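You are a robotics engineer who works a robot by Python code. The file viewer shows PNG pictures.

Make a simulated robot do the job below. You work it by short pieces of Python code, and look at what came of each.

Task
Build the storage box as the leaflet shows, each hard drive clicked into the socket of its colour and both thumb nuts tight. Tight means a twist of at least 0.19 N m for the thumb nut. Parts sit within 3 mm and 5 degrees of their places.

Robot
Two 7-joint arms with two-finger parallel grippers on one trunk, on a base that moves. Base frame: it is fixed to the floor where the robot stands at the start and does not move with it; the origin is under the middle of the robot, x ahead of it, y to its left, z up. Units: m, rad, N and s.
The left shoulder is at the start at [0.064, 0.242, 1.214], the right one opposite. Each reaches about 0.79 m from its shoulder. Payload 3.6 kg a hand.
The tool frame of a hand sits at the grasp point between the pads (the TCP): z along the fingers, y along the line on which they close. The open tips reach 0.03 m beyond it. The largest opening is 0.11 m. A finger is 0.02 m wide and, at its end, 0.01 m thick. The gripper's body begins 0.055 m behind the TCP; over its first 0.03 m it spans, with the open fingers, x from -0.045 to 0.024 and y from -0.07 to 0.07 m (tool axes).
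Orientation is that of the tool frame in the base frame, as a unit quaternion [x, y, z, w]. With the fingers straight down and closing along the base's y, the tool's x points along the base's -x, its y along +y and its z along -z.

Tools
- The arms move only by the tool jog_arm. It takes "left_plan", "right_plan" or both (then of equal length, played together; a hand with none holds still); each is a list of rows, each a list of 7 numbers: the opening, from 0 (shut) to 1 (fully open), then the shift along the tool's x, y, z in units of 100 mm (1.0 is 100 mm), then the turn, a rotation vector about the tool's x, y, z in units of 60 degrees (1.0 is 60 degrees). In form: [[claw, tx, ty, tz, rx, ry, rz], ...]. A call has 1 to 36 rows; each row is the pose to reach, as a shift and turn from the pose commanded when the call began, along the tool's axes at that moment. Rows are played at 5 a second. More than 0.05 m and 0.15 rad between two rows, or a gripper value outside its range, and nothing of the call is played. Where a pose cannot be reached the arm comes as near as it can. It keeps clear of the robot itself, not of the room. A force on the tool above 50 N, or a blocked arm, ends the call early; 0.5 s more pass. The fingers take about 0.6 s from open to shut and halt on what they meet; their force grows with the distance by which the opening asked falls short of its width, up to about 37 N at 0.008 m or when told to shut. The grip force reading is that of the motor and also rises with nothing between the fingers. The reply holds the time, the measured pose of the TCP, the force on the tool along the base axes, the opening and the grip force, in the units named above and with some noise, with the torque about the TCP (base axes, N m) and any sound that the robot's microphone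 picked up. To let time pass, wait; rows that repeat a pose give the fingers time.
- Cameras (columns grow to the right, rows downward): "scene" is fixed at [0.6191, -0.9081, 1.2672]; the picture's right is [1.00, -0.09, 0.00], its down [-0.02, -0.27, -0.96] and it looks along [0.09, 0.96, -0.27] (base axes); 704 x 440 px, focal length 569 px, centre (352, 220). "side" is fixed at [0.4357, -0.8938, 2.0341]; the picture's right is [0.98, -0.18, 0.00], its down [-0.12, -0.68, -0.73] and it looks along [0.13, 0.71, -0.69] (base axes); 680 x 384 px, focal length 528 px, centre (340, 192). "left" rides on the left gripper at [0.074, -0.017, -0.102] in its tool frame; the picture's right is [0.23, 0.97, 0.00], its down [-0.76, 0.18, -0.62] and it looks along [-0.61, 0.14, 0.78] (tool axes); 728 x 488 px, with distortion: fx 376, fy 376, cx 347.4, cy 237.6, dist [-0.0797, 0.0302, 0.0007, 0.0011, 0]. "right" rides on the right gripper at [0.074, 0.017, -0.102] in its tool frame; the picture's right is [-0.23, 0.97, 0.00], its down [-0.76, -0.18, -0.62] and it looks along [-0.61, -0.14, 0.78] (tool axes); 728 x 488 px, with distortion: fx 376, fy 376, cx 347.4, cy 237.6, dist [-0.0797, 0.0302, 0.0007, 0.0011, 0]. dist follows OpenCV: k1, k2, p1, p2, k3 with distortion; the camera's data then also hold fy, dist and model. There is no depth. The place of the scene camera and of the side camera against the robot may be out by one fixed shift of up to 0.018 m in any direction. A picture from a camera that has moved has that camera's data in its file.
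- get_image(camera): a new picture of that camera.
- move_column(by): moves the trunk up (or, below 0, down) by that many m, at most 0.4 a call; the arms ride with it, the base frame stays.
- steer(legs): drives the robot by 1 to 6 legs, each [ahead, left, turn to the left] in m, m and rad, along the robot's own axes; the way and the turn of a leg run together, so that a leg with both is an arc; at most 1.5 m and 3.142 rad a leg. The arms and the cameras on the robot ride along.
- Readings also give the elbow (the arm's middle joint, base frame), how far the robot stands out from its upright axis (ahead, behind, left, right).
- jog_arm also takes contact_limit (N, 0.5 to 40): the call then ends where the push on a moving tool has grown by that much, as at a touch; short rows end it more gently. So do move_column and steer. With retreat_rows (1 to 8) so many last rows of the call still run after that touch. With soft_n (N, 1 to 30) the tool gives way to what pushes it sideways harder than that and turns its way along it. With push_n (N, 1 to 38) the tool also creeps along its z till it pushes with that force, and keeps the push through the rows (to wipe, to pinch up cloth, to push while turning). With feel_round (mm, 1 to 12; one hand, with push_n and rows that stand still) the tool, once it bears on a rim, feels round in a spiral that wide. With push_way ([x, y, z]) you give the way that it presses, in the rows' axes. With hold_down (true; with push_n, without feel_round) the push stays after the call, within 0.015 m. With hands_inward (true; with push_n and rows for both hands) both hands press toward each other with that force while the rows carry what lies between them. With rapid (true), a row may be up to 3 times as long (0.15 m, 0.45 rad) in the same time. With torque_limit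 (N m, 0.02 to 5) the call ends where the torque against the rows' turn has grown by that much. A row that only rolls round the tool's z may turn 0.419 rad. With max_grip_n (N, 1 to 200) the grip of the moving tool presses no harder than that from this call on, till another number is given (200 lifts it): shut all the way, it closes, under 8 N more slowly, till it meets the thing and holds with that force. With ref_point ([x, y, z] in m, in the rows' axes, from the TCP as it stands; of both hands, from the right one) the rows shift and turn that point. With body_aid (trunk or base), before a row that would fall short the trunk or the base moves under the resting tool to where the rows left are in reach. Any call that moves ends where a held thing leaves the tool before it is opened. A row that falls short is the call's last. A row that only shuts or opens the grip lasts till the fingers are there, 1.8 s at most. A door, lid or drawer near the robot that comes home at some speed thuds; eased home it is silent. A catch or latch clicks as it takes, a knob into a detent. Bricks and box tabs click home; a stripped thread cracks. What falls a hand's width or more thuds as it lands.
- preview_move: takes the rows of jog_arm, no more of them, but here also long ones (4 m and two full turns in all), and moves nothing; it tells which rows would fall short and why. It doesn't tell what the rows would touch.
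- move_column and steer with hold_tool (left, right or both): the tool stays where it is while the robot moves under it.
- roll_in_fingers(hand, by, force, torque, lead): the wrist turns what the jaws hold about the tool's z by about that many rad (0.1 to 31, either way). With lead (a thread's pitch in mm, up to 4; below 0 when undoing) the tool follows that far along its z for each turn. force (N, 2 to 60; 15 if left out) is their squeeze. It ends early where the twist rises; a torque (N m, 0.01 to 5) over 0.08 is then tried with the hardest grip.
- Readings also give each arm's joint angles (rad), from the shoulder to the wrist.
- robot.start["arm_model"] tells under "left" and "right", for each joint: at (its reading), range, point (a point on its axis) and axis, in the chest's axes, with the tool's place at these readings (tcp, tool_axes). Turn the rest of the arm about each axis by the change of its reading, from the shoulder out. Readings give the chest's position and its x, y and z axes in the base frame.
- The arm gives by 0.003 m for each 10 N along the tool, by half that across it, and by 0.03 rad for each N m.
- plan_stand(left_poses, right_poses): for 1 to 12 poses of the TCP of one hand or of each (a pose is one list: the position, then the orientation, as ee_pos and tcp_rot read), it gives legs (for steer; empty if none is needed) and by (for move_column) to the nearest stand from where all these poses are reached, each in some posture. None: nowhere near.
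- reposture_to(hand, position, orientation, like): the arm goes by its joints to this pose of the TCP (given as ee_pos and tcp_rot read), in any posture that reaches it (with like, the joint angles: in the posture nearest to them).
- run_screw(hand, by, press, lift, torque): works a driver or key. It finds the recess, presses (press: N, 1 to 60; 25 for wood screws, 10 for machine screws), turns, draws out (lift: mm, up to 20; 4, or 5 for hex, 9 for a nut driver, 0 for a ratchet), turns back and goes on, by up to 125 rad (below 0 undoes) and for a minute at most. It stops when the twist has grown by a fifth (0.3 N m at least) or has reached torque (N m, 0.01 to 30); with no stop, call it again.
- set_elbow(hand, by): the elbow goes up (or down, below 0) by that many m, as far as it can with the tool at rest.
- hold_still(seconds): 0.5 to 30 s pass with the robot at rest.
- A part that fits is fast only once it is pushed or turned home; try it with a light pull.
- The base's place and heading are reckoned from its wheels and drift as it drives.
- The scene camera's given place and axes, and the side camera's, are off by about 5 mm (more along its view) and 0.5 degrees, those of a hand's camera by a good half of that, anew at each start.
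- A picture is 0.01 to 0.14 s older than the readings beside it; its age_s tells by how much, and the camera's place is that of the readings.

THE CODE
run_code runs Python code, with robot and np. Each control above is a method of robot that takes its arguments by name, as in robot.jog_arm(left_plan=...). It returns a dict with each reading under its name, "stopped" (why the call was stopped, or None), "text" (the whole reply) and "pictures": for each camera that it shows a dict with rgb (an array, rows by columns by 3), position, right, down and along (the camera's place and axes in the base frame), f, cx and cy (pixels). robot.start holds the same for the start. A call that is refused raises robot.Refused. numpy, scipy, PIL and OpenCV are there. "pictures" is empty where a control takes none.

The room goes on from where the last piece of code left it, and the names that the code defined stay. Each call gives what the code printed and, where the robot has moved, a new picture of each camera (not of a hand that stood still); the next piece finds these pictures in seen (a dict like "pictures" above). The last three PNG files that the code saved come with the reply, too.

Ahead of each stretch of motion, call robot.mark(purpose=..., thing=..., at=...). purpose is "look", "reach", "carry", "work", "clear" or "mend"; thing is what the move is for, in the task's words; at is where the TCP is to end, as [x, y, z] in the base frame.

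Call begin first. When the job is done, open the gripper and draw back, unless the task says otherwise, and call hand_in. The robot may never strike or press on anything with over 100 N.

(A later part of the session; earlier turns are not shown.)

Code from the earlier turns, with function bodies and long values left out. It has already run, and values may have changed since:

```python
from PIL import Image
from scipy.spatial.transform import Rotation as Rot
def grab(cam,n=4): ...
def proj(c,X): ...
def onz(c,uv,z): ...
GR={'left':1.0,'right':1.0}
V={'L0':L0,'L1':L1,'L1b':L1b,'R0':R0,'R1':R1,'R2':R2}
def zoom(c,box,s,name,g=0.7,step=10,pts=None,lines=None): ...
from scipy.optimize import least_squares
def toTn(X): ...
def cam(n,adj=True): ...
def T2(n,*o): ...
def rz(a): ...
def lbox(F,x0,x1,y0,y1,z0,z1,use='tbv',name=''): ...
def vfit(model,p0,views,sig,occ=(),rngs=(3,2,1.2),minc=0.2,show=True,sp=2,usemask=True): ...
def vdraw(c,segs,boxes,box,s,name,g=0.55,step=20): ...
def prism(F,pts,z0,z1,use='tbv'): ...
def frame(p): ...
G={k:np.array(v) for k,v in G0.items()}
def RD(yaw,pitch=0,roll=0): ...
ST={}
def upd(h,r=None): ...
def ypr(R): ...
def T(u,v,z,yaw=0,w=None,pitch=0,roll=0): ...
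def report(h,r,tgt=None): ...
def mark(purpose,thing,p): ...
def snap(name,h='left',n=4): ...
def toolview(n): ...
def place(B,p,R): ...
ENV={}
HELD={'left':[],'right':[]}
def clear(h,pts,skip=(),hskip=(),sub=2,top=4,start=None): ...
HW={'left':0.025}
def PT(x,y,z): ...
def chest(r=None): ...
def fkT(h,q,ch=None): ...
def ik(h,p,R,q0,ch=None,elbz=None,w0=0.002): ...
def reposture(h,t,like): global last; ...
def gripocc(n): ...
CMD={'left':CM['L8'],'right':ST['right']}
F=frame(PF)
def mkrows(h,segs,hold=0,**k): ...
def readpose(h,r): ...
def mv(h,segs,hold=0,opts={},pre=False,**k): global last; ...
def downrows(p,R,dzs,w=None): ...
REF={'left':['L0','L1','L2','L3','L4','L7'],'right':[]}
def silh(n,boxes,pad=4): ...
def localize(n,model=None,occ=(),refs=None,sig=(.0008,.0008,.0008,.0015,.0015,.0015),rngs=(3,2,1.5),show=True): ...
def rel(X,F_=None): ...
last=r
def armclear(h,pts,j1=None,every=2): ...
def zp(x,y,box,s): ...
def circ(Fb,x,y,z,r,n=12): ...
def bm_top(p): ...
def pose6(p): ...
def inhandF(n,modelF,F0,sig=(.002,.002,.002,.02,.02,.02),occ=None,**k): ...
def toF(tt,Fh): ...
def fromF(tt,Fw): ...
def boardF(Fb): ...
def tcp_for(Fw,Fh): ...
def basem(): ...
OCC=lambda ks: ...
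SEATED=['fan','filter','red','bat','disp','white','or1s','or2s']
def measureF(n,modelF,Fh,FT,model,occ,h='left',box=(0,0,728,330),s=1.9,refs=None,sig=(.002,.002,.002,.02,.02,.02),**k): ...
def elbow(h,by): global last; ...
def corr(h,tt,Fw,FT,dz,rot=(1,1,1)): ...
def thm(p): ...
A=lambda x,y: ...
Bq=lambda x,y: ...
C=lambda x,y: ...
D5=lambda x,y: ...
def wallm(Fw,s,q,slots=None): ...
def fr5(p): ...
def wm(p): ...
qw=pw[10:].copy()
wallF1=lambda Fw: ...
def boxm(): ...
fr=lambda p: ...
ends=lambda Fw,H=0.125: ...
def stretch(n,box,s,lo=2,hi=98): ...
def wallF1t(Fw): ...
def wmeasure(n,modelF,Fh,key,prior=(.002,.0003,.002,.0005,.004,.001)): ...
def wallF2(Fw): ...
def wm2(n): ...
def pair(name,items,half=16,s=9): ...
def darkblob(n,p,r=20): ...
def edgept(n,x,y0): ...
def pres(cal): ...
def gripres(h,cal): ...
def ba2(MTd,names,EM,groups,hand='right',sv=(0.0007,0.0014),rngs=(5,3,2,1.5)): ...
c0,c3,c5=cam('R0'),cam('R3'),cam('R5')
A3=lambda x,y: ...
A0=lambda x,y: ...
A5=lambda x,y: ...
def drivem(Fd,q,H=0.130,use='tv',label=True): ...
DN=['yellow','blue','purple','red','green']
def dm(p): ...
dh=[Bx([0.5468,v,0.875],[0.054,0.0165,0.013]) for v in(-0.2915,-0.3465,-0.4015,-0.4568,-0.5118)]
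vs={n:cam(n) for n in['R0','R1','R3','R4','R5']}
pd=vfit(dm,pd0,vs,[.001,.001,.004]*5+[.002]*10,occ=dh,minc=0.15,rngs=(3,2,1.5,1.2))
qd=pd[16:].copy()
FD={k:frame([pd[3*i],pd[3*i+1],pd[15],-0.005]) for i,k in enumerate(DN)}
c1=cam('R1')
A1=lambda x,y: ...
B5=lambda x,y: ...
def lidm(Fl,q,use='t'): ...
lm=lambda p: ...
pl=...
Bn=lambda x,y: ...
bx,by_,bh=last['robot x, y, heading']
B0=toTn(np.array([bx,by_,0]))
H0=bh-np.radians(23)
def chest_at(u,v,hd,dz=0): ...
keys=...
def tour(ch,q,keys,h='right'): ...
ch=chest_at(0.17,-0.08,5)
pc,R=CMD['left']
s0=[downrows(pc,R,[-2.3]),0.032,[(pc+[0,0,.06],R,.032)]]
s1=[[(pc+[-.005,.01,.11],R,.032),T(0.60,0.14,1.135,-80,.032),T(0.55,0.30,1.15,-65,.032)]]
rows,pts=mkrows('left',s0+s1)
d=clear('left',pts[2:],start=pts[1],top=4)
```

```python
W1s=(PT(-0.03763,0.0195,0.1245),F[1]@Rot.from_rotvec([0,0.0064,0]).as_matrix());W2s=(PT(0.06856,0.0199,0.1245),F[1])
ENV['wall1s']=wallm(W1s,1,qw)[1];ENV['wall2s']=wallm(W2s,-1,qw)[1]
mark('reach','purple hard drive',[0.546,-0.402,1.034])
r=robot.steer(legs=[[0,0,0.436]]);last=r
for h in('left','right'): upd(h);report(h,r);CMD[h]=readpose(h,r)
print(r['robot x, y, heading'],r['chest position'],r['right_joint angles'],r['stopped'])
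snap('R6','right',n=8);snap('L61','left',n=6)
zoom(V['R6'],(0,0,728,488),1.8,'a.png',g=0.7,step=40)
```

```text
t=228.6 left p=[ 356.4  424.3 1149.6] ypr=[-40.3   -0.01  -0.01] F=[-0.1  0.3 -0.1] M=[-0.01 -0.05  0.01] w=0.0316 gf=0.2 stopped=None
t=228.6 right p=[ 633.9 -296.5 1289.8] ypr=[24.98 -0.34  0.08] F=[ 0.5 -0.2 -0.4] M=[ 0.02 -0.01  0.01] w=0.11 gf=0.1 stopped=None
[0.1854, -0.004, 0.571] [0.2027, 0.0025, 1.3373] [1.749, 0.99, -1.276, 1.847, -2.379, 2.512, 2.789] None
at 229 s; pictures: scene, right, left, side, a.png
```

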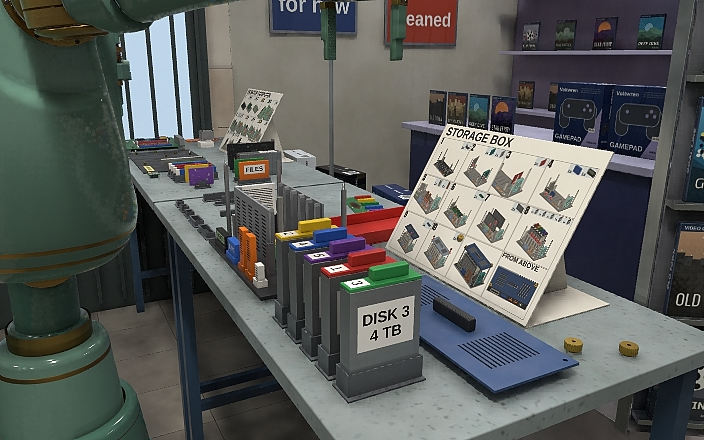

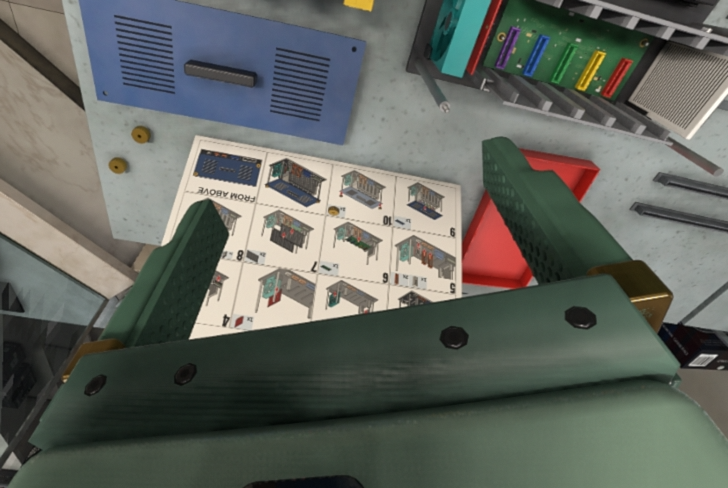

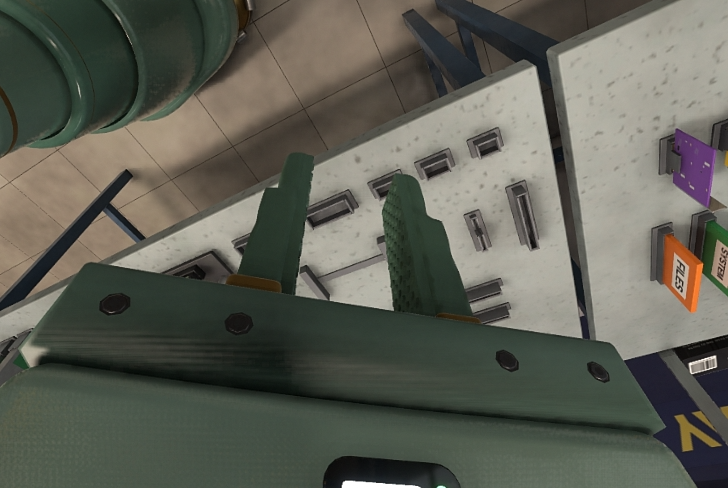

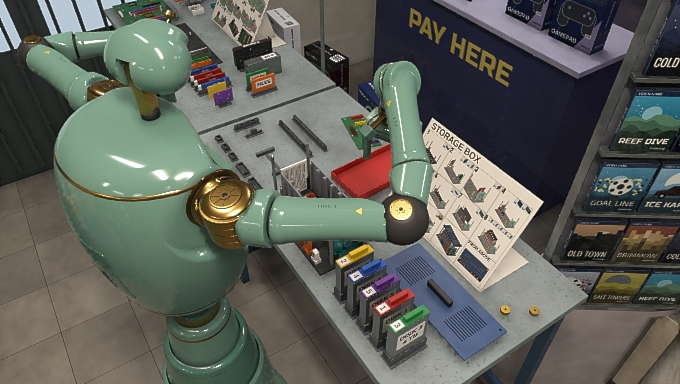

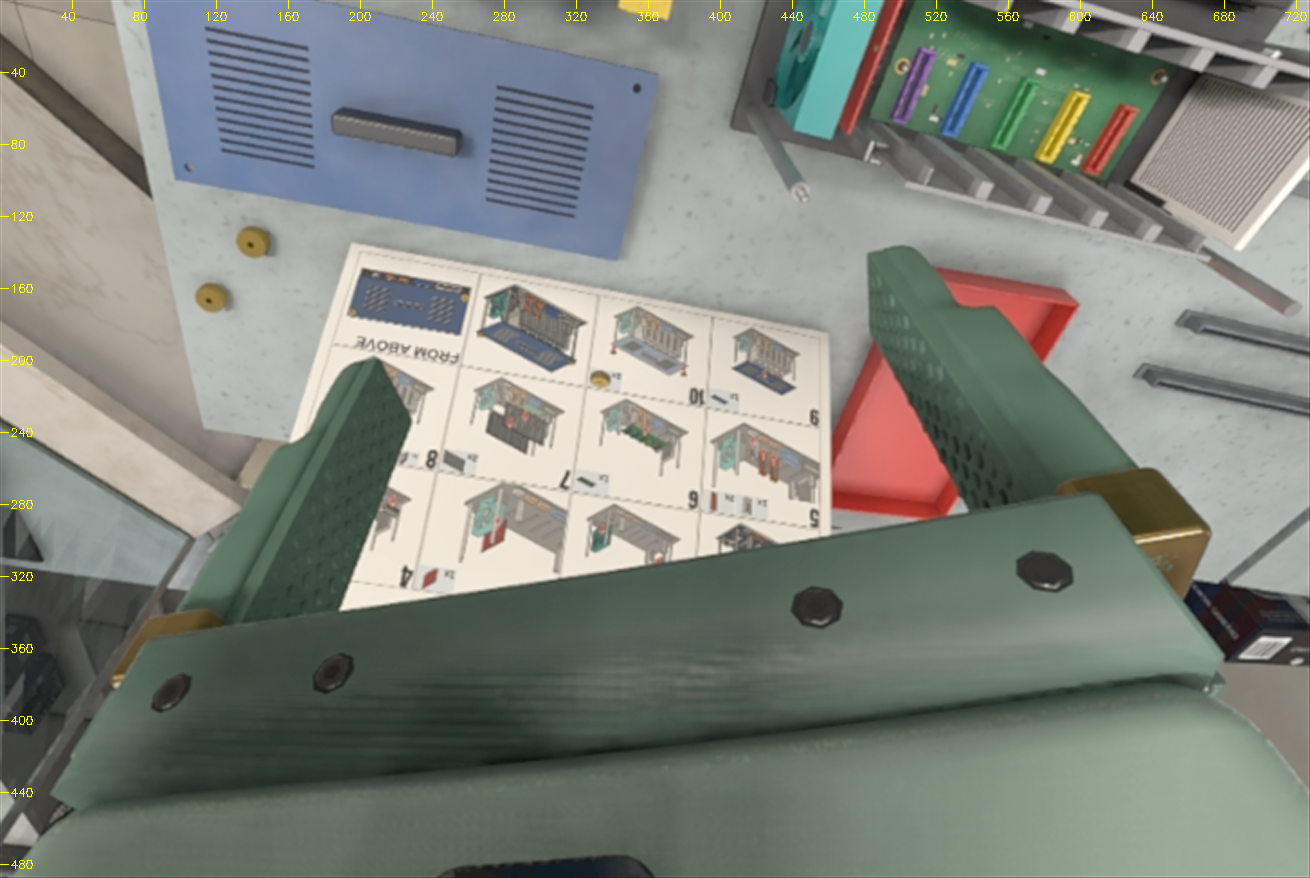

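```python
def cagem():
    S,B=boxm();s1,b1=wallm(W1s,1,qw);s2,b2=wallm(W2s,-1,qw);return S+s1+s2,B+b1+b2
V['R6']['shift']=V['R5']['shift'].copy();REF['right']=['R0','R1','R3','R5']
tt=localize('R6',cagem(),OCC(SEATED),sig=(.003,.003,.002,.005,.005,.005),rngs=(6,4,3,2,1.5));print(ST['right'][0]*1e3,ypr(ST['right'][1]))
S,B=cagem();s,b=lm(pl);vdraw(cam('R6'),S+s,B+b+OCC(SEATED),(60,0,728,190),2,'a.png',g=0.6)
```

```text
R6 adj [ 3.22 -0.66 -0.99 -0.55 -3.79 -1.26] matches [3, 21, 6, 5] edges (986, np.float64(0.5))
  true tcp [ 633.91 -293.65 1287.2 ] [24.93 -0.32  0.29] true-cmd [ 0.57  2.97 -2.88] [-3.6 -1.3 -0.9]
[ 633.9242 -296.5038 1289.757 ] [24.9785 -0.3351  0.0787]
at 229 s; pictures: a.png
```

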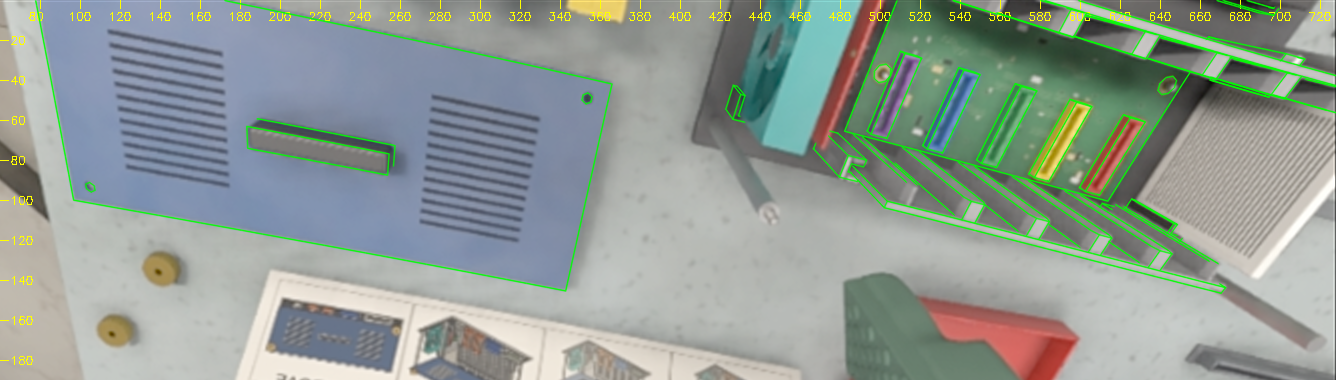

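```python
SHR=np.array([0.0005,0.0025,-0.0028,0,0,0])
_snap=snap
def snap(name,h='right',n=4):
    c=_snap(name,h,n)
    if h=='right': c['shift']=SHR.copy()
    return c
def C_(t): return (np.array(t[0])-SHR[:3],)+tuple(t[1:])
def TC(*a,**k): return C_(T(*a,**k))
HELD['right']=[];HW['right']=0
YD=-0.29;t=TC(0.546,-0.402,1.17,YD);q0=np.array(last['right_joint angles']);ch=chest()
q1,e=ik('right',t[0],t[1],np.array([1.6,1.3,-1.5,2.15,2.3,-2.0,1.6]),ch);print(q1.round(2),e)
for f in np.linspace(0,1,11):
    P,M,pts,_=fkT('right',q0+(q1-q0)*f,ch);print(round(f,1),P.round(2),M[:,2].round(2),'wrist',pts[5].round(2),'elbow',pts[3].round(2))
```

```text
[ 1.62  1.53 -1.48  2.25  2.3  -2.02  1.57] 5.957235054686539e-06
0.0 [ 0.63 -0.3   1.29] [ 0.01  0.   -1.  ] wrist [ 0.63 -0.3   1.48] elbow [ 0.48 -0.52  1.37]
0.1 [ 0.62 -0.26  1.28] [-0.04  0.28 -0.96] wrist [ 0.63 -0.31  1.47] elbow [ 0.47 -0.53  1.37]
0.2 [ 0.6  -0.21  1.31] [-0.11  0.62 -0.78] wrist [ 0.62 -0.32  1.45] elbow [ 0.46 -0.54  1.36]
0.3 [ 0.59 -0.17  1.36] [-0.11  0.89 -0.43] wrist [ 0.61 -0.34  1.44] elbow [ 0.45 -0.55  1.36]
0.4 [ 0.62 -0.16  1.42] [ 0.04  1.   -0.05] wrist [ 0.61 -0.35  1.43] elbow [ 0.43 -0.56  1.35]
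0.5 [ 0.67 -0.18  1.45] [0.36 0.91 0.19] wrist [ 0.6  -0.36  1.42] elbow [ 0.42 -0.57  1.35]
0.6 [ 0.72 -0.24  1.43] [0.7  0.7  0.14] wrist [ 0.59 -0.37  1.41] elbow [ 0.4  -0.58  1.35]
0.7 [ 0.75 -0.29  1.36] [ 0.87  0.46 -0.17] wrist [ 0.58 -0.38  1.39] elbow [ 0.39 -0.59  1.35]
0.8 [ 0.71 -0.34  1.27] [ 0.77  0.26 -0.59] wrist [ 0.57 -0.39  1.38] elbow [ 0.37 -0.6   1.34]
0.9 [ 0.64 -0.37  1.2 ] [ 0.42  0.11 -0.9 ] wrist [ 0.56 -0.4   1.37] elbow [ 0.36 -0.6   1.34]
1.0 [ 0.55 -0.4   1.17] [-0.  0. -1.] wrist [ 0.55 -0.4   1.36] elbow [ 0.34 -0.61  1.34]
at 229 s; pictures: none, as the robot has not moved
```

```python
mark('reach','purple hard drive',C_(T(0.546,-0.402,1.034))[0])
r=reposture('right',t,q1);CMD['right']=(t[0],t[1]);GR['right']=1.0
snap('R7',n=6);tt=localize('R7',dm(pd),dh,sig=(.002,.002,.002,.003,.003,.003),rngs=(5,3,2,1.5))
S,B=dm(pd);vdraw(cam('R7'),S,B+dh+gripocc('R7'),(60,0,728,330),2,'a.png',g=0.6)
```

```text
t=234.1 right p=[ 545.  -403.6 1173.3] ypr=[-0.29 -0.16 -0.05] F=[-0.9  0.3 -0.1] M=[-0.01 -0.01  0.01] w=0.11 gf=0.0 stopped=None
   miss mm=[-0.53  0.9   0.49] mrad=[ 0.9 -2.9  0. ] ee-cam=[ 0.7 -1.2 -0.6]
[1.702, 1.536, -1.539, 2.25, 2.321, -2.032, 1.574] [ 0.3425 -0.6076  1.3368]
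R7 adj [-0.78  3.09  0.89 -0.15  1.32 -3.47] matches [8, 26, 24, 57] edges (928, np.float64(0.37))
  true tcp [ 548.23 -402.39 1171.74] [-0.09 -0.16  0.01] true-cmd [ 2.73  2.11 -1.06] [-0.2 -2.7  3.5]
at 234 s; pictures: scene, right, side, a.png
```

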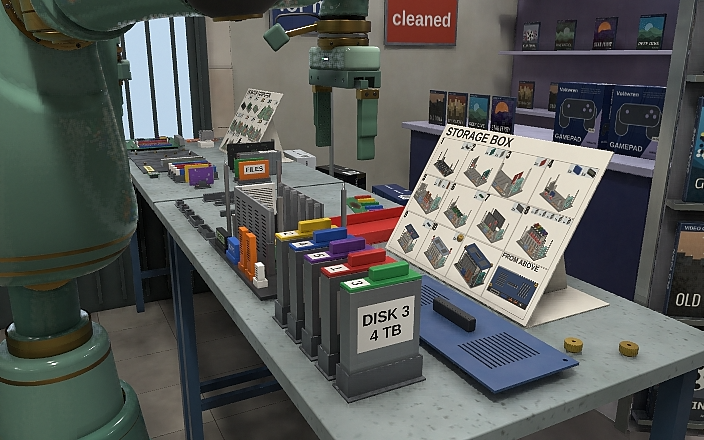

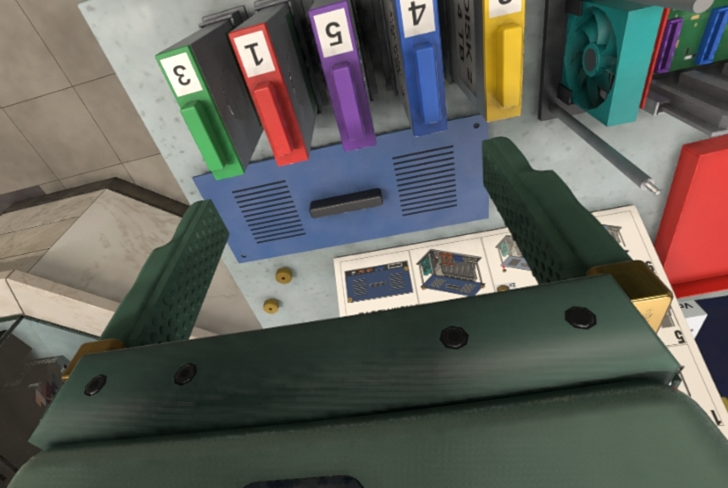

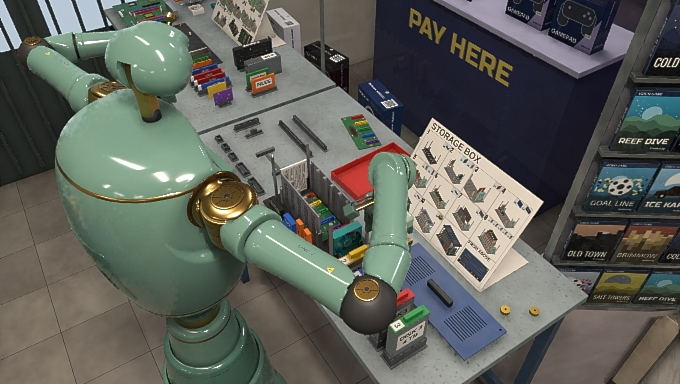

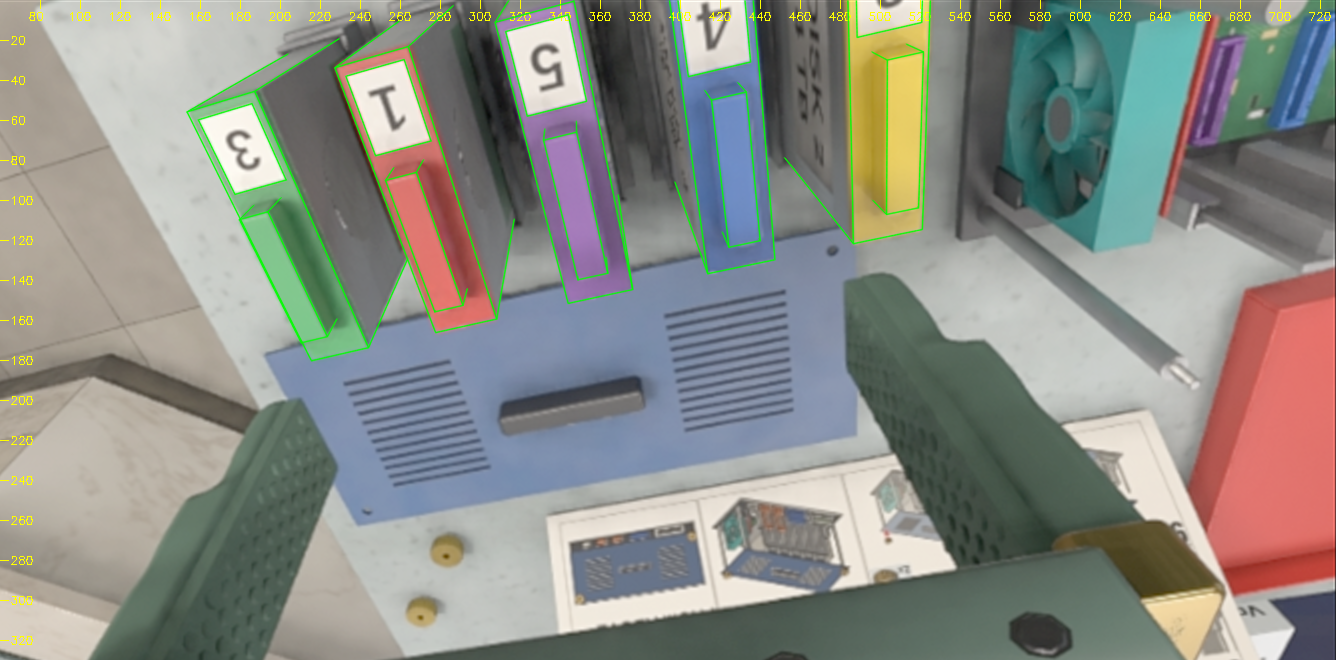

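```python
SHR=np.array([0.0028,0.0017,-0.0013,0,0,0]);YO=-0.15
def gpose_d(k): return FD[k][0]+FD[k][1]@[0.0,0,0.0326]
g=gpose_d('purple')
r=mv('right',[[TC(g[0],g[1],1.10,YD+YO,.045),TC(g[0],g[1],g[2]+0.007,YD+YO,.030)]],hold=1)
def dmodel(ks):
    S=[];B=[]
    for k in ks: s,b=drivem(FD[k],qd);S+=s;B+=b
    return S,B
LEFT=list(DN)
snap('R8',n=6);tt=localize('R8',dmodel(LEFT),dh,sig=(.0015,.0015,.0015,.002,.002,.002),rngs=(5,3,2,1.5));print('tcp-drive',rel(tt[0],FD['purple']))
S,B=dmodel(LEFT);vdraw(cam('R8'),S,B+dh+gripocc('R8'),(60,0,728,330),2,'a.png',g=0.6)
```

```text
t=235.8 right p=[ 542.4 -404.6 1042.4] ypr=[-0.17 -0.19  0.05] F=[ 0.1  0.7 -0.1] M=[-0.05 -0.01  0.02] w=0.0298 gf=0.1 stopped=None
   miss mm=[-0.77 -0.92 -0.19] mrad=[-1.  -3.3  4.7] ee-cam=[ 0.1 -1.6 -1.1]
R8 adj [-0.64  0.04  0.08  1.03  1.1  -2.55] matches [3, 5, 4] edges (1207, np.float64(0.57))
  true tcp [ 545.05 -403.34 1040.94] [-0.02 -0.12  0.08] true-cmd [ 1.9   0.3  -1.61] [-1.4 -2.1  7.4]
tcp-drive [-0.89 -1.4  39.29]
at 236 s; pictures: scene, right, side, a.png
```

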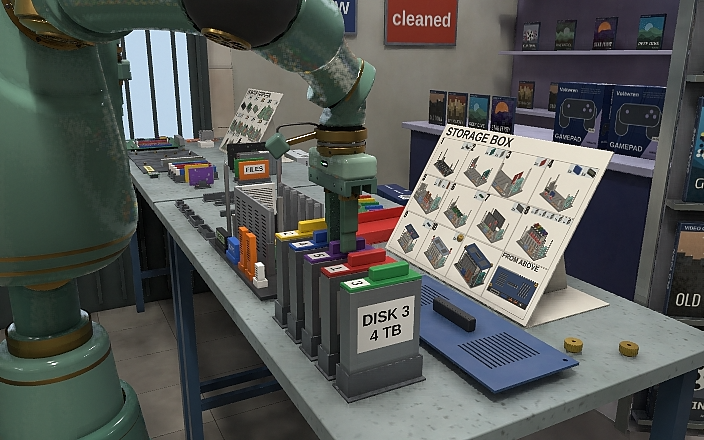

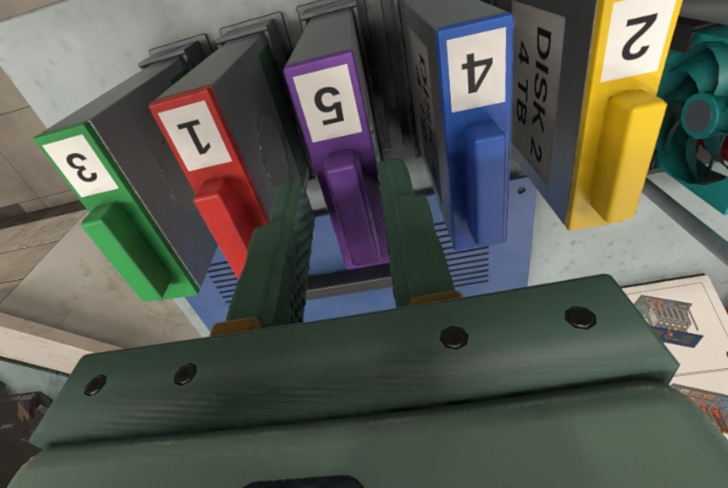

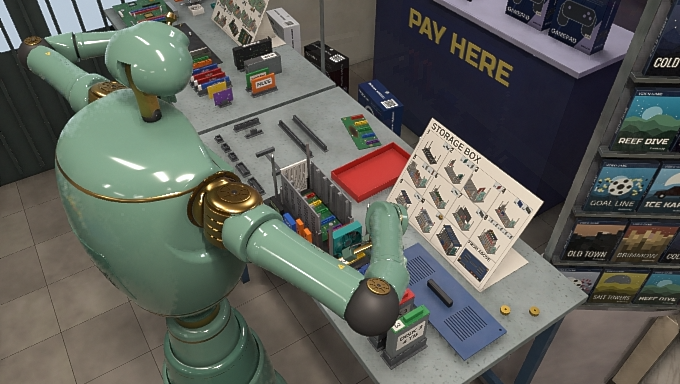

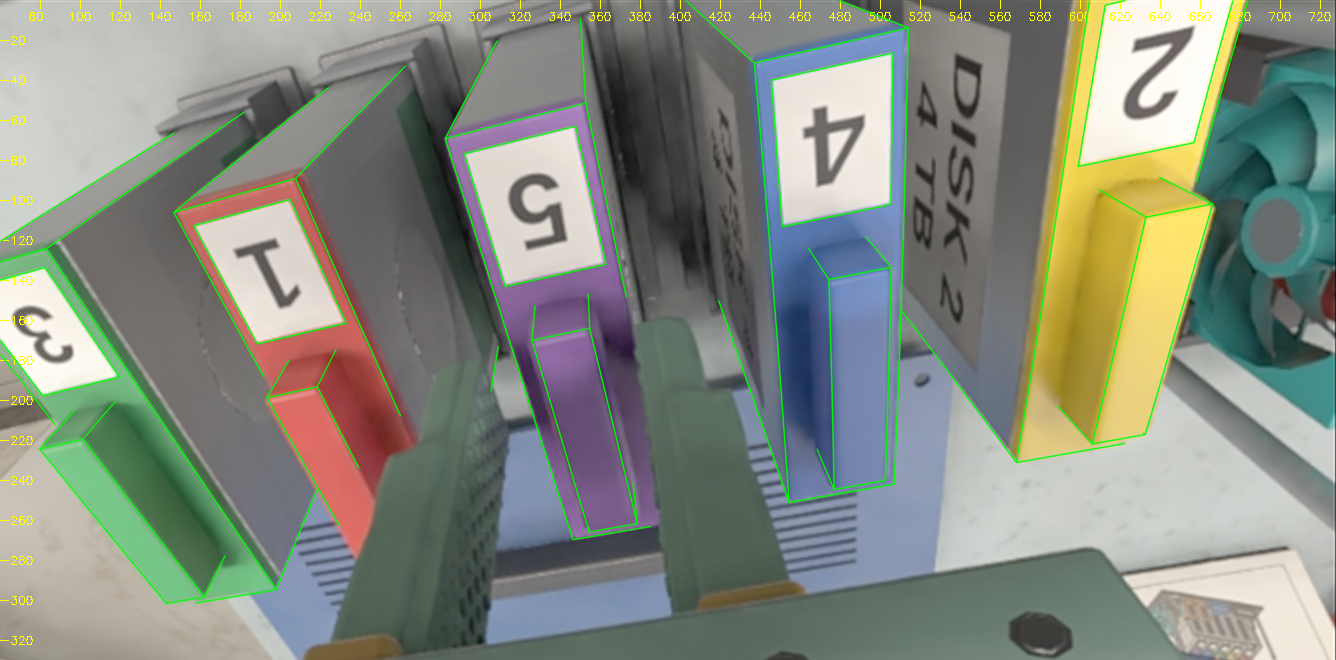

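```python
def grip_drive(k,tt,n):
    g=gpose_d(k);pc,R=CMD['right'];d=g-tt[0];dy=np.clip(np.radians(YD-ypr(tt[1])[0])*0.6,-.005,.005);R1=Rot.from_rotvec([0,0,dy])*R
    p1=pc+d
    r=mv('right',[([(p1+[0,0,0.003],R1,0.023),(p1,R1,0.021)],dict(raw=True))],opts=dict(contact_limit=6))
    if r['stopped']: return r
    r=mv('right',[0.0],hold=1);snap(n,n=4)
    return r
r=grip_drive('purple',tt,'R9')
if not r['stopped']:
    tt9=localize('R9',dmodel([k for k in LEFT if k!='purple']),dh+ENV['d_purple'],sig=(.0015,.0015,.0015,.002,.002,.002),rngs=(5,3,2,1.5));print('tcp-drive',rel(tt9[0],FD['purple']))
    FTd={k:(PT(0.0152,0.0197+0.04*i,0.007+0.1393),F[1]) for i,k in zip(range(-2,3),['purple','blue','green','yellow','red'])}
    mark('carry','purple hard drive',FTd['purple'][0]+[0,0,0.0326]-SHR[:3])
    r=mv('right',[downrows(*CMD['right'],[-2,-5,-9,-13,-18,-23,-28,-33])],hold=2,opts=dict(contact_limit=20))
    snap('R10',n=6)
    a=zoom(V['R9'],(260,0,420,280),3.5,None,g=0.6,step=20);b=zoom(V['R10'],(260,0,420,280),3.5,None,g=0.6,step=20);Image.fromarray(np.hstack([a,b])).save('a.png')
```

```text
t=237.0 right p=[ 544.7 -402.7 1037. ] ypr=[-0.77 -0.17 -0.01] F=[ 0.  -0.2 -1.1] M=[-0.01  0.   -0.04] w=0.0206 gf=0.1 stopped=None
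   miss mm=[ 0.68 -0.47  1.15] mrad=[ 0.2 -2.9 -2.9] ee-cam=[ 0.2  0.3 -1.9]
t=238.1 right p=[ 544.7 -402.9 1037. ] ypr=[-0.74 -0.14 -0.01] F=[-0.8 -0.9  0.2] M=[0.02 0.02 0.03] w=0.0128 gf=37.8 stopped=None
   miss mm=[ 0.66 -0.66  1.12] mrad=[ 0.2 -2.5 -2.4] ee-cam=[ 0.2  0.4 -1.9]
   ['left_mean force: [0.04, 0.19, 0.01]', 'right_mean force: [-0.7, -0.59, -0.03]']
R9 adj [ 0.59 -1.63  0.05  0.35  0.84 -3.31] matches [4] edges (1026, np.float64(0.55))
  true tcp [ 546.45 -400.23 1034.6 ] [-0.56 -0.11  0.06] true-cmd [ 2.4   2.02 -1.26] [-1.1 -1.8  0.8]
tcp-drive [ 0.49  1.72 32.95]
t=240.9 right p=[ 543.9 -400.5 1070.4] ypr=[-0.79 -0.06  0.01] F=[-0.9 -0.7 -5.2] M=[ 0.04  0.   -0.01] w=0.0128 gf=36.5 stopped=None
   miss mm=[-0.19  1.71  1.52] mrad=[-0.1 -1.1 -3.2] ee-cam=[ 0.9 -2.2 -1.1]
   ['left_mean force: [0.34, 0.07, 0.04]', 'right_mean force: [-0.17, 0.16, -5.63]']
at 241 s; pictures: scene, right, side, a.png
```

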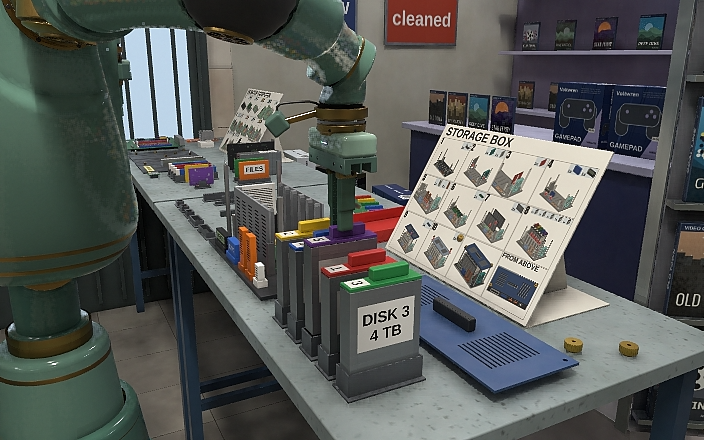

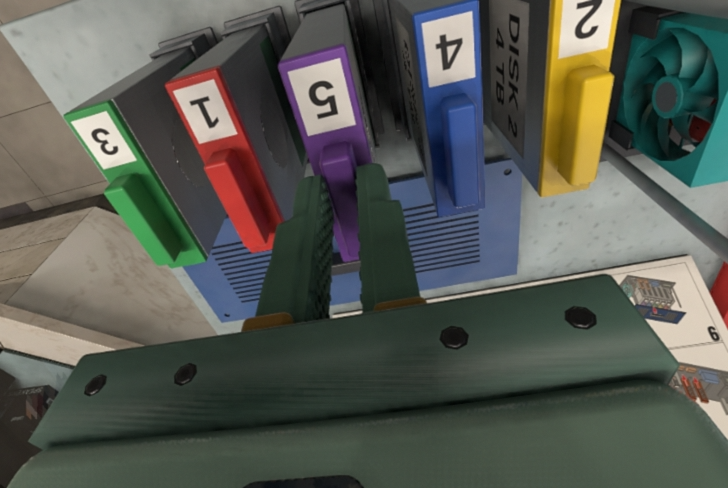

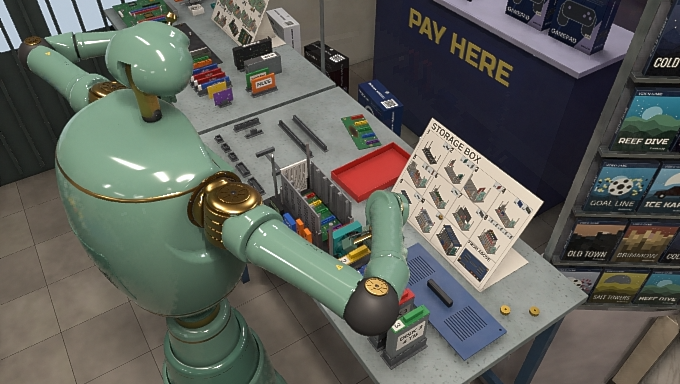

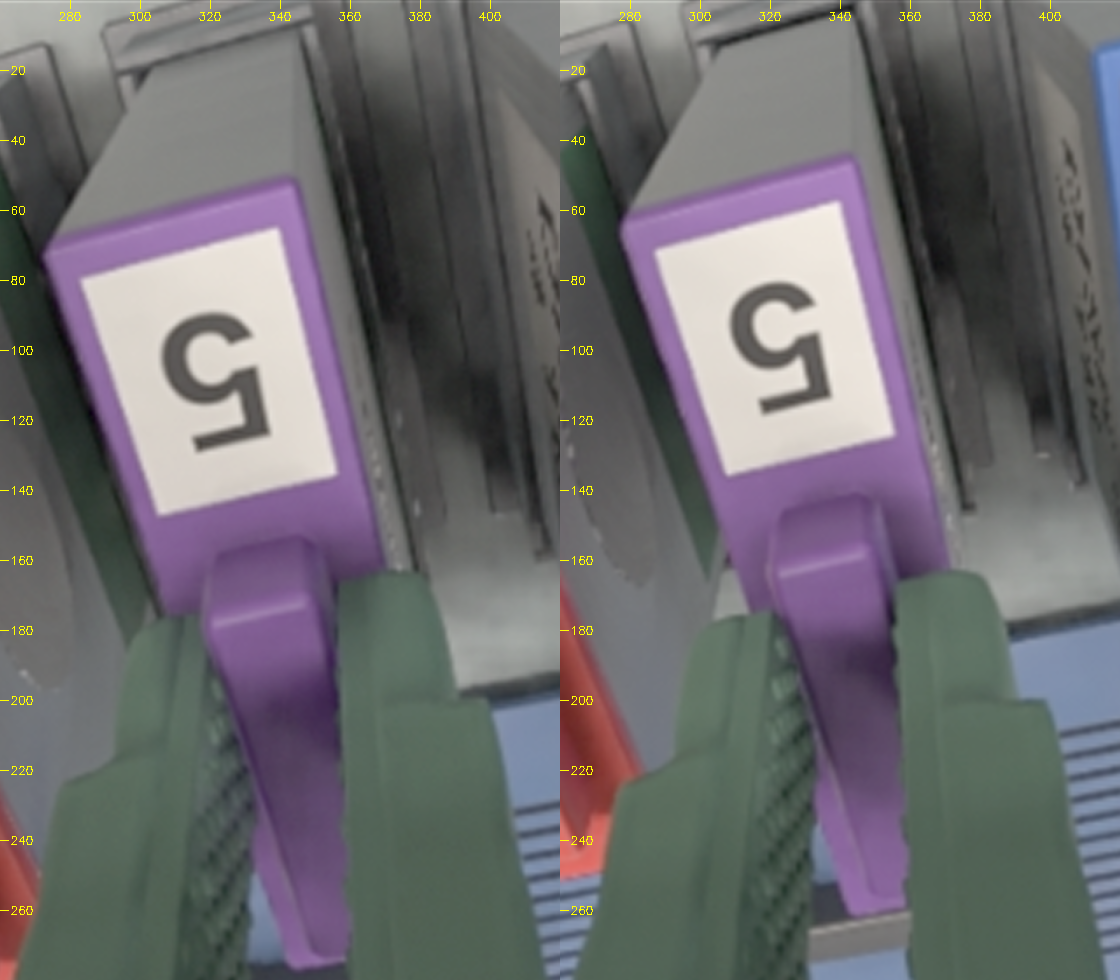

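```python
R0m=RD(0).inv().as_matrix()
driveF=lambda Fd:drivem(Fd,qd,H=0.128,use='tv')
def labelF(Fd):
    S,B=driveF(Fd);return S[:8]+S[-4:],B
F9=inhandF('R9',labelF,fromF(tt9,FD['purple']),rngs=(5,3,2,1.2),sig=(.002,.002,.003,.02,.02,.02));print(F9[0]*1e3,Rot.from_matrix(F9[1]@R0m.T).as_rotvec()*1e3)
def pnp_label(n,pts,F0):
    lx,la,lb=qd[6:9];X=np.array([[lx-la,-lb,0],[lx-la,lb,0],[lx+la,lb,0],[lx+la,-lb,0]]);c=toolview(n)
    fr=lambda p:(F0[0]+p[:3],Rot.from_rotvec(p[3:]).as_matrix()@F0[1])
    s=least_squares(lambda p:np.r_[(proj(c,fr(p)[0]+X@fr(p)[1].T)-pts).ravel()/0.4,p[3:]/0.02],np.zeros(6),x_scale=1e-3);return fr(s.x)
z_=lambda x,y:(260+x/3.5,y/3.5)
F10=pnp_label('R10',np.array([z_(654-560,251),z_(840-560,201),z_(896-560,435),z_(727-560,476)]),F9);print(F10[0]*1e3)
F10=inhandF('R10',labelF,F10,rngs=(4,3,2,1.2),sig=(.002,.002,.003,.02,.02,.02));print(F10[0]*1e3,Rot.from_matrix(F10[1]@R0m.T).as_rotvec()*1e3)
a=vdraw(toolview('R9'),*driveF(F9),(260,0,420,280),3.5,None,g=0.6);b=vdraw(toolview('R10'),*driveF(F10),(260,0,420,280),3.5,None,g=0.6);Image.fromarray(np.hstack([a,b])).save('a.png')
sc=grab('scene',8);zoom(sc,(270,190,430,400),5,'b.png',g=0.7,step=20)
print(last['text'])
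```

```text
fit [ -0.2    1.05   1.59 -11.27   9.9   -1.05] 
  sd [0.05 0.11 0.18 1.87 1.85 2.93] n 181 mad px 0.23
[ 0.3444 -0.6365 34.5411] [-12.3722  11.7235  -5.8209]
[ 0.0218 -0.5746 45.9932]
fit [ 0.27 -0.13 -0.08 -8.83  8.21  1.53] 
  sd [0.05 0.1  0.2  2.43 2.28 2.66] n 182 mad px 0.19
[ 0.2879 -0.7042 45.9105] [-11.865   16.3517  -6.4311]
time_s: 240.9
left_ee_pos: [0.1616, 0.5296, 1.1506]
left_tcp_rot: [0.149, 0.989, 0.0, -0.001]
left_wrist_force: [0.0, -0.1, 0.2]
left_mean force: [0.34, 0.07, 0.04]
left_moment: [0.0, -0.02, 0.03]
left_width: 0.0316
left_gripper_force: 0.1
left_joint angles: [1.265, 1.817, -1.244, 2.217, 2.201, -1.824, 0.106]
left_elbow: [-0.1154, 0.4549, 1.3566]
right_ee_pos: [0.6588, -0.1579, 1.0693]
right_tcp_rot: [-0.192, 0.981, -0.001, 0.001]
right_wrist_force: [-0.6, -1.0, -5.2]
right_mean force: [-0.17, 0.16, -5.63]
right_moment: [0.04, 0.02, -0.01]
right_width: 0.0128
right_gripper_force: 36.5
right_joint angles: [1.442, 1.51, -1.656, 2.234, 1.887, -1.639, 1.421]
right_elbow: [0.5576, -0.4215, 1.3231]
right joints allow a turn about the tool's z of: [1.571, -4.363]
trunk travel left (down, up): [-0.446, 0.317]
robot x, y, heading: [0.1854, -0.004, 0.571]
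stands out: [0.367, 0.323, 0.615, 0.618]
chest position: [0.2022, 0.0033, 1.333]
chest axes: [[0.8379, 0.5436, -0.0491], [-0.5443, 0.8389, 0.0003], [0.0413, 0.0265, 0.9988]]
at 241 s; pictures: a.png, b.png
```

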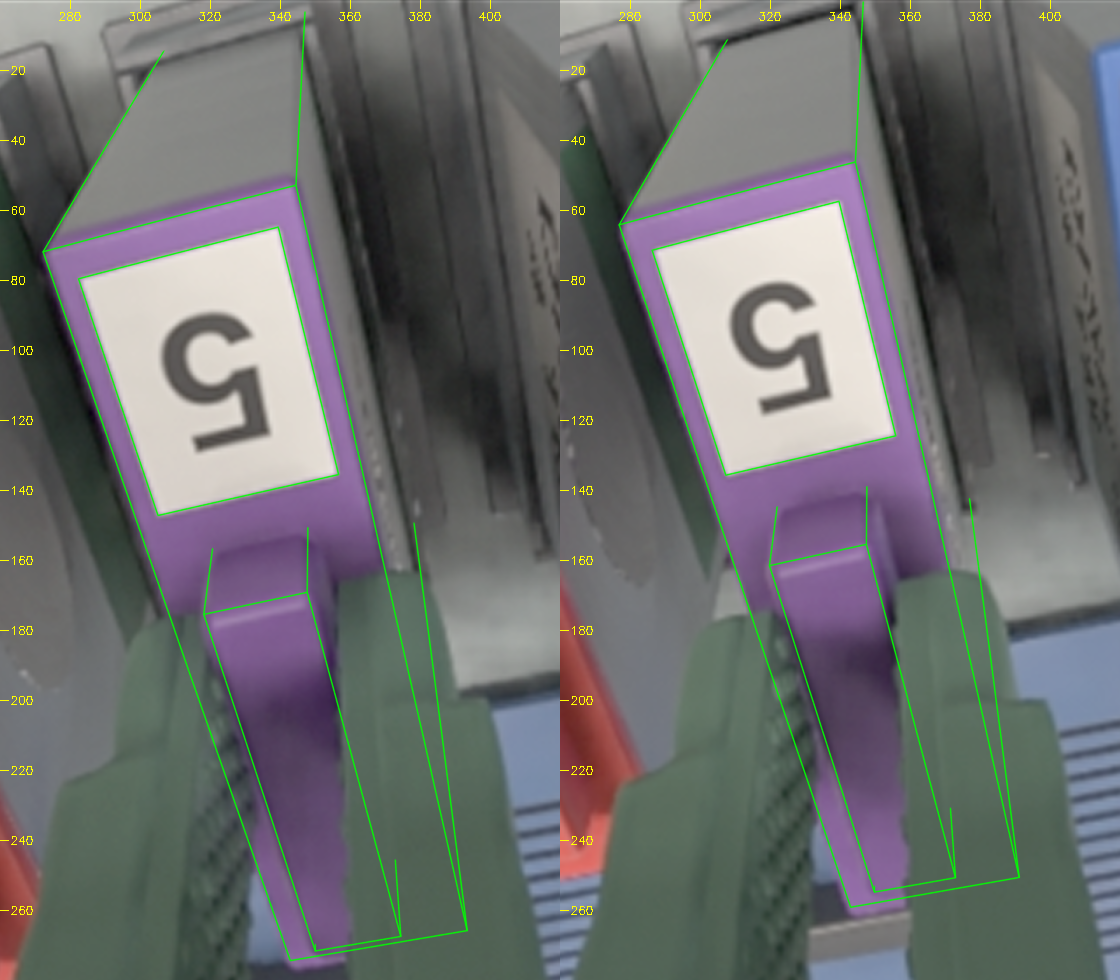

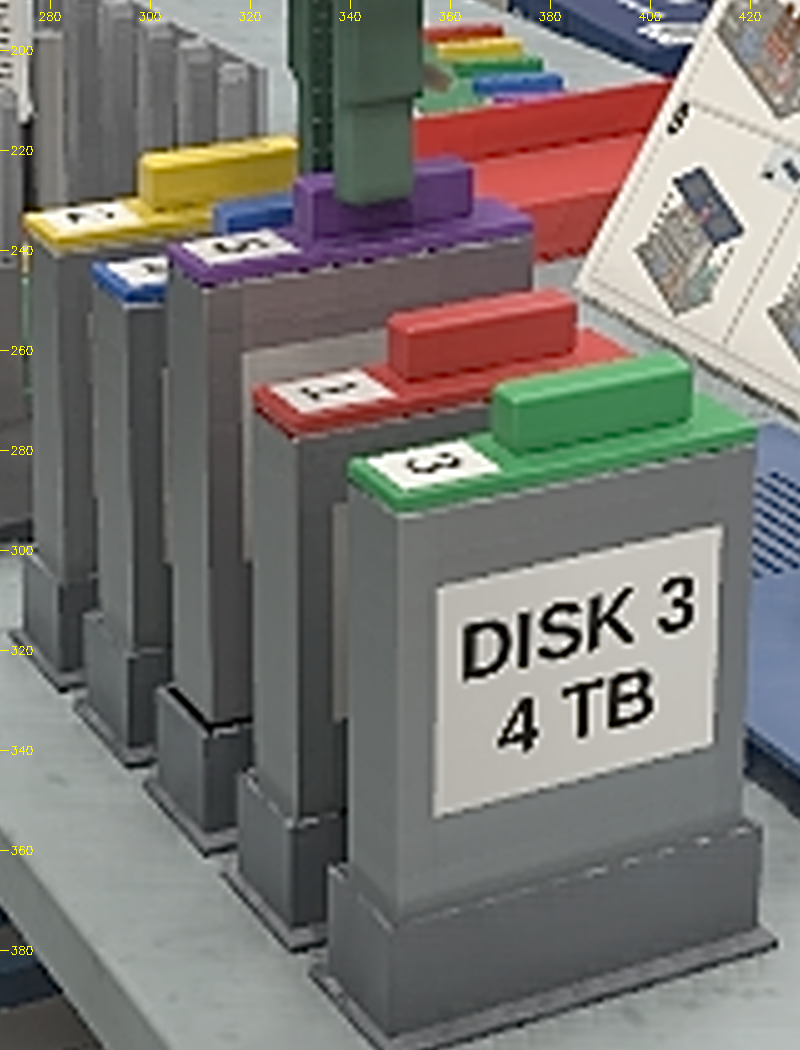

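```python
r=robot.hold_still(seconds=0.5);print(r['time_s'],r['right_mean force'],r['right_width'],r['right_gripper_force'])
snap('R11',n=4);F11=inhandF('R11',labelF,F10,rngs=(4,3,2,1.2),sig=(.002,.002,.003,.02,.02,.02));print(F11[0]*1e3,Rot.from_matrix(F11[1]@R0m.T).as_rotvec()*1e3)
```

```text
241.4 [-0.08, -0.03, -5.35] 0.0128 37.2
fit [-0.04 -0.02  0.01  4.27 -3.69  0.17] 
  sd [0.05 0.1  0.2  1.89 1.95 2.59] n 184 mad px 0.18
[ 0.2491 -0.7281 45.9251] [-7.5808 12.67   -6.2451]
at 241 s; pictures: scene, side
```

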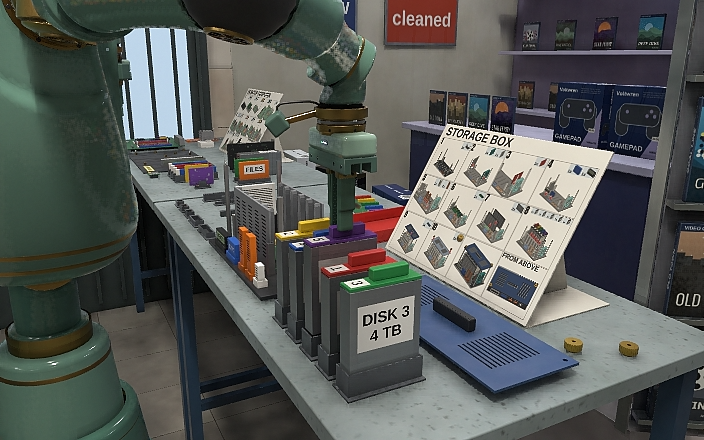

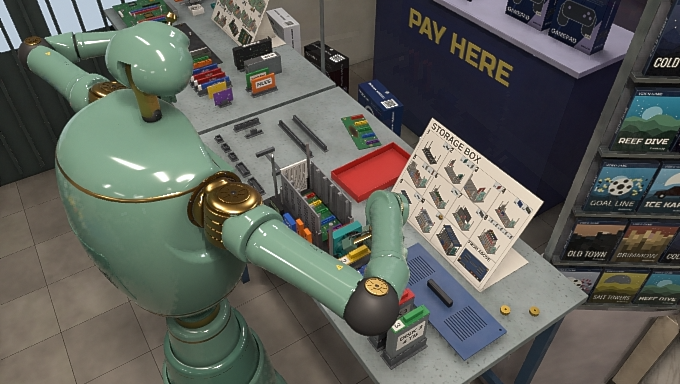

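```python
V['R11']['extra']=silh('R11',driveF(F11)[1],pad=3)
tt=localize('R11',dmodel([k for k in LEFT if k!='purple']),dh+place(driveF(F11)[1],*ST['right']),sig=(.0015,.0015,.0015,.002,.002,.002),rngs=(5,3,2,1.5))
Fw=toF(tt,F11);print('top',rel(Fw[0],FD['purple']),'bottom',rel(Fw[0]+Fw[1]@[0,0,-.13],FD['purple']),Rot.from_matrix(Fw[1]@FD['purple'][1].T).as_rotvec()*1e3)
Fw=toF(tt9,F9);print('R9 top',rel(Fw[0],FD['purple']),'bottom',rel(Fw[0]+Fw[1]@[0,0,-.13],FD['purple']))
a=zoom(V['R9'],(285,0,365,50),8,None,g=0.6);b=zoom(V['R11'],(285,0,365,50),8,None,g=0.6);c_=zoom(V['R8'],(285,0,365,50),8,None,g=0.6);Image.fromarray(np.vstack([np.hstack([a,b]),np.hstack([c_,c_*0])])).save('a.png')
zoom(sc,(295,315,335,365),16,'b.png',g=0.6)
```

```text
R11 adj [-1.16 -0.57  1.42 -0.86  1.43 -3.15] matches [9, 6, 4] edges (933, np.float64(0.46))
  true tcp [ 546.84 -399.73 1067.84] [-0.59 -0.07  0.04] true-cmd [ 2.79  2.52 -1.02] [-0.8 -1.2  0.2]
top [ 0.68  1.46 20.27] bottom [  -0.8     2.35 -109.72] [ 6.9238 11.3723  0.911 ]
R9 top [ 0.21  1.05 -1.59] bottom [  -1.07    2.52 -131.58]
at 241 s; pictures: a.png, b.png
```

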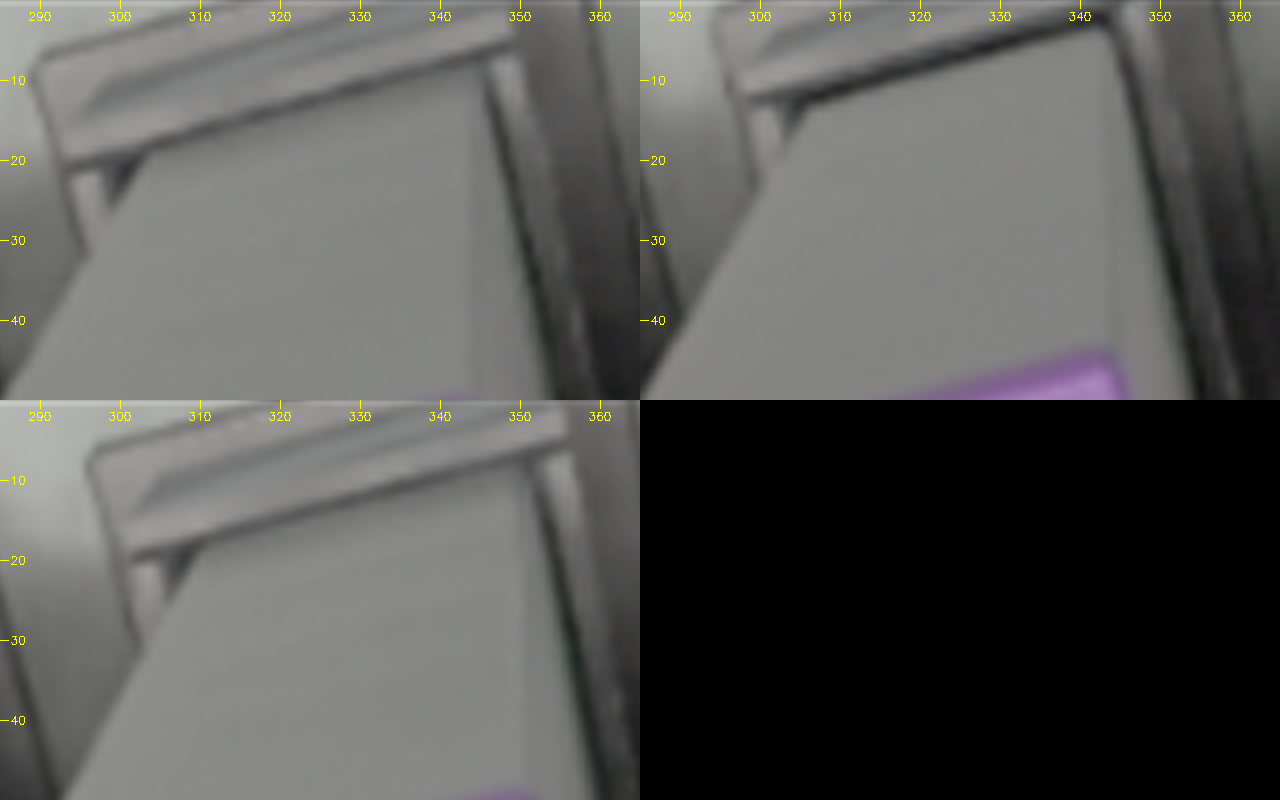

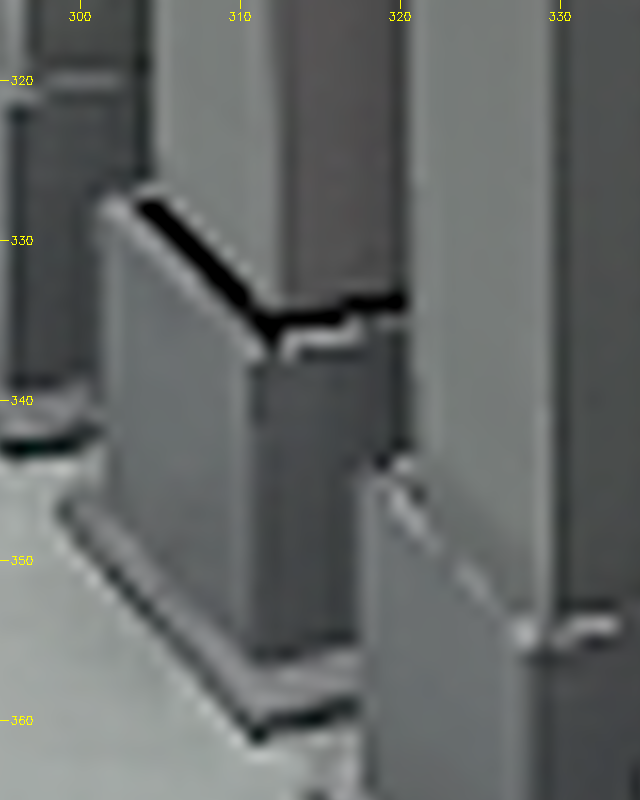

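```python
mark('mend','purple hard drive',gpose_d('purple')-SHR[:3])
pc,R=CMD['right'];p1=pc+[-0.0003,-0.0015,0];R1=Rot.from_rotvec([0,0,0.002])*R
r=mv('right',[downrows(p1,R1,[1,4,8,12,16,20,23,26,29])],hold=2,opts=dict(contact_limit=25))
snap('R12',n=4);F12=inhandF('R12',labelF,F11,rngs=(8,5,3,2,1.2),sig=(.002,.002,.005,.02,.02,.02));print(F12[0]*1e3,Rot.from_matrix(F12[1]@R0m.T).as_rotvec()*1e3)
vdraw(toolview('R12'),*driveF(F12),(260,0,420,280),3.5,'a.png',g=0.6)
```

```text
t=243.8 right p=[ 544.7 -403.2 1047.1] ypr=[-0.79 -0.17  0.14] F=[-2.  -1.6 11. ] M=[-0.08  0.07  0.02] w=0.0128 gf=37.3 stopped=None
   miss mm=[1.   0.5  7.21] mrad=[-2.4 -3.  -5.3] ee-cam=[-0.7  0.1 -0.6]
   ['left_mean force: [0.27, -0.34, 0.14]', 'right_mean force: [-1.19, -2.26, 11.67]']
fit [  0.04   0.12   0.15 -16.81   6.72   1.32] 
  sd [0.05 0.11 0.21 1.89 1.87 2.82] n 181 mad px 0.21
[ 0.2877 -0.6081 46.0779] [-24.4232  19.3345  -5.0039]
at 244 s; pictures: scene, right, side, a.png
```

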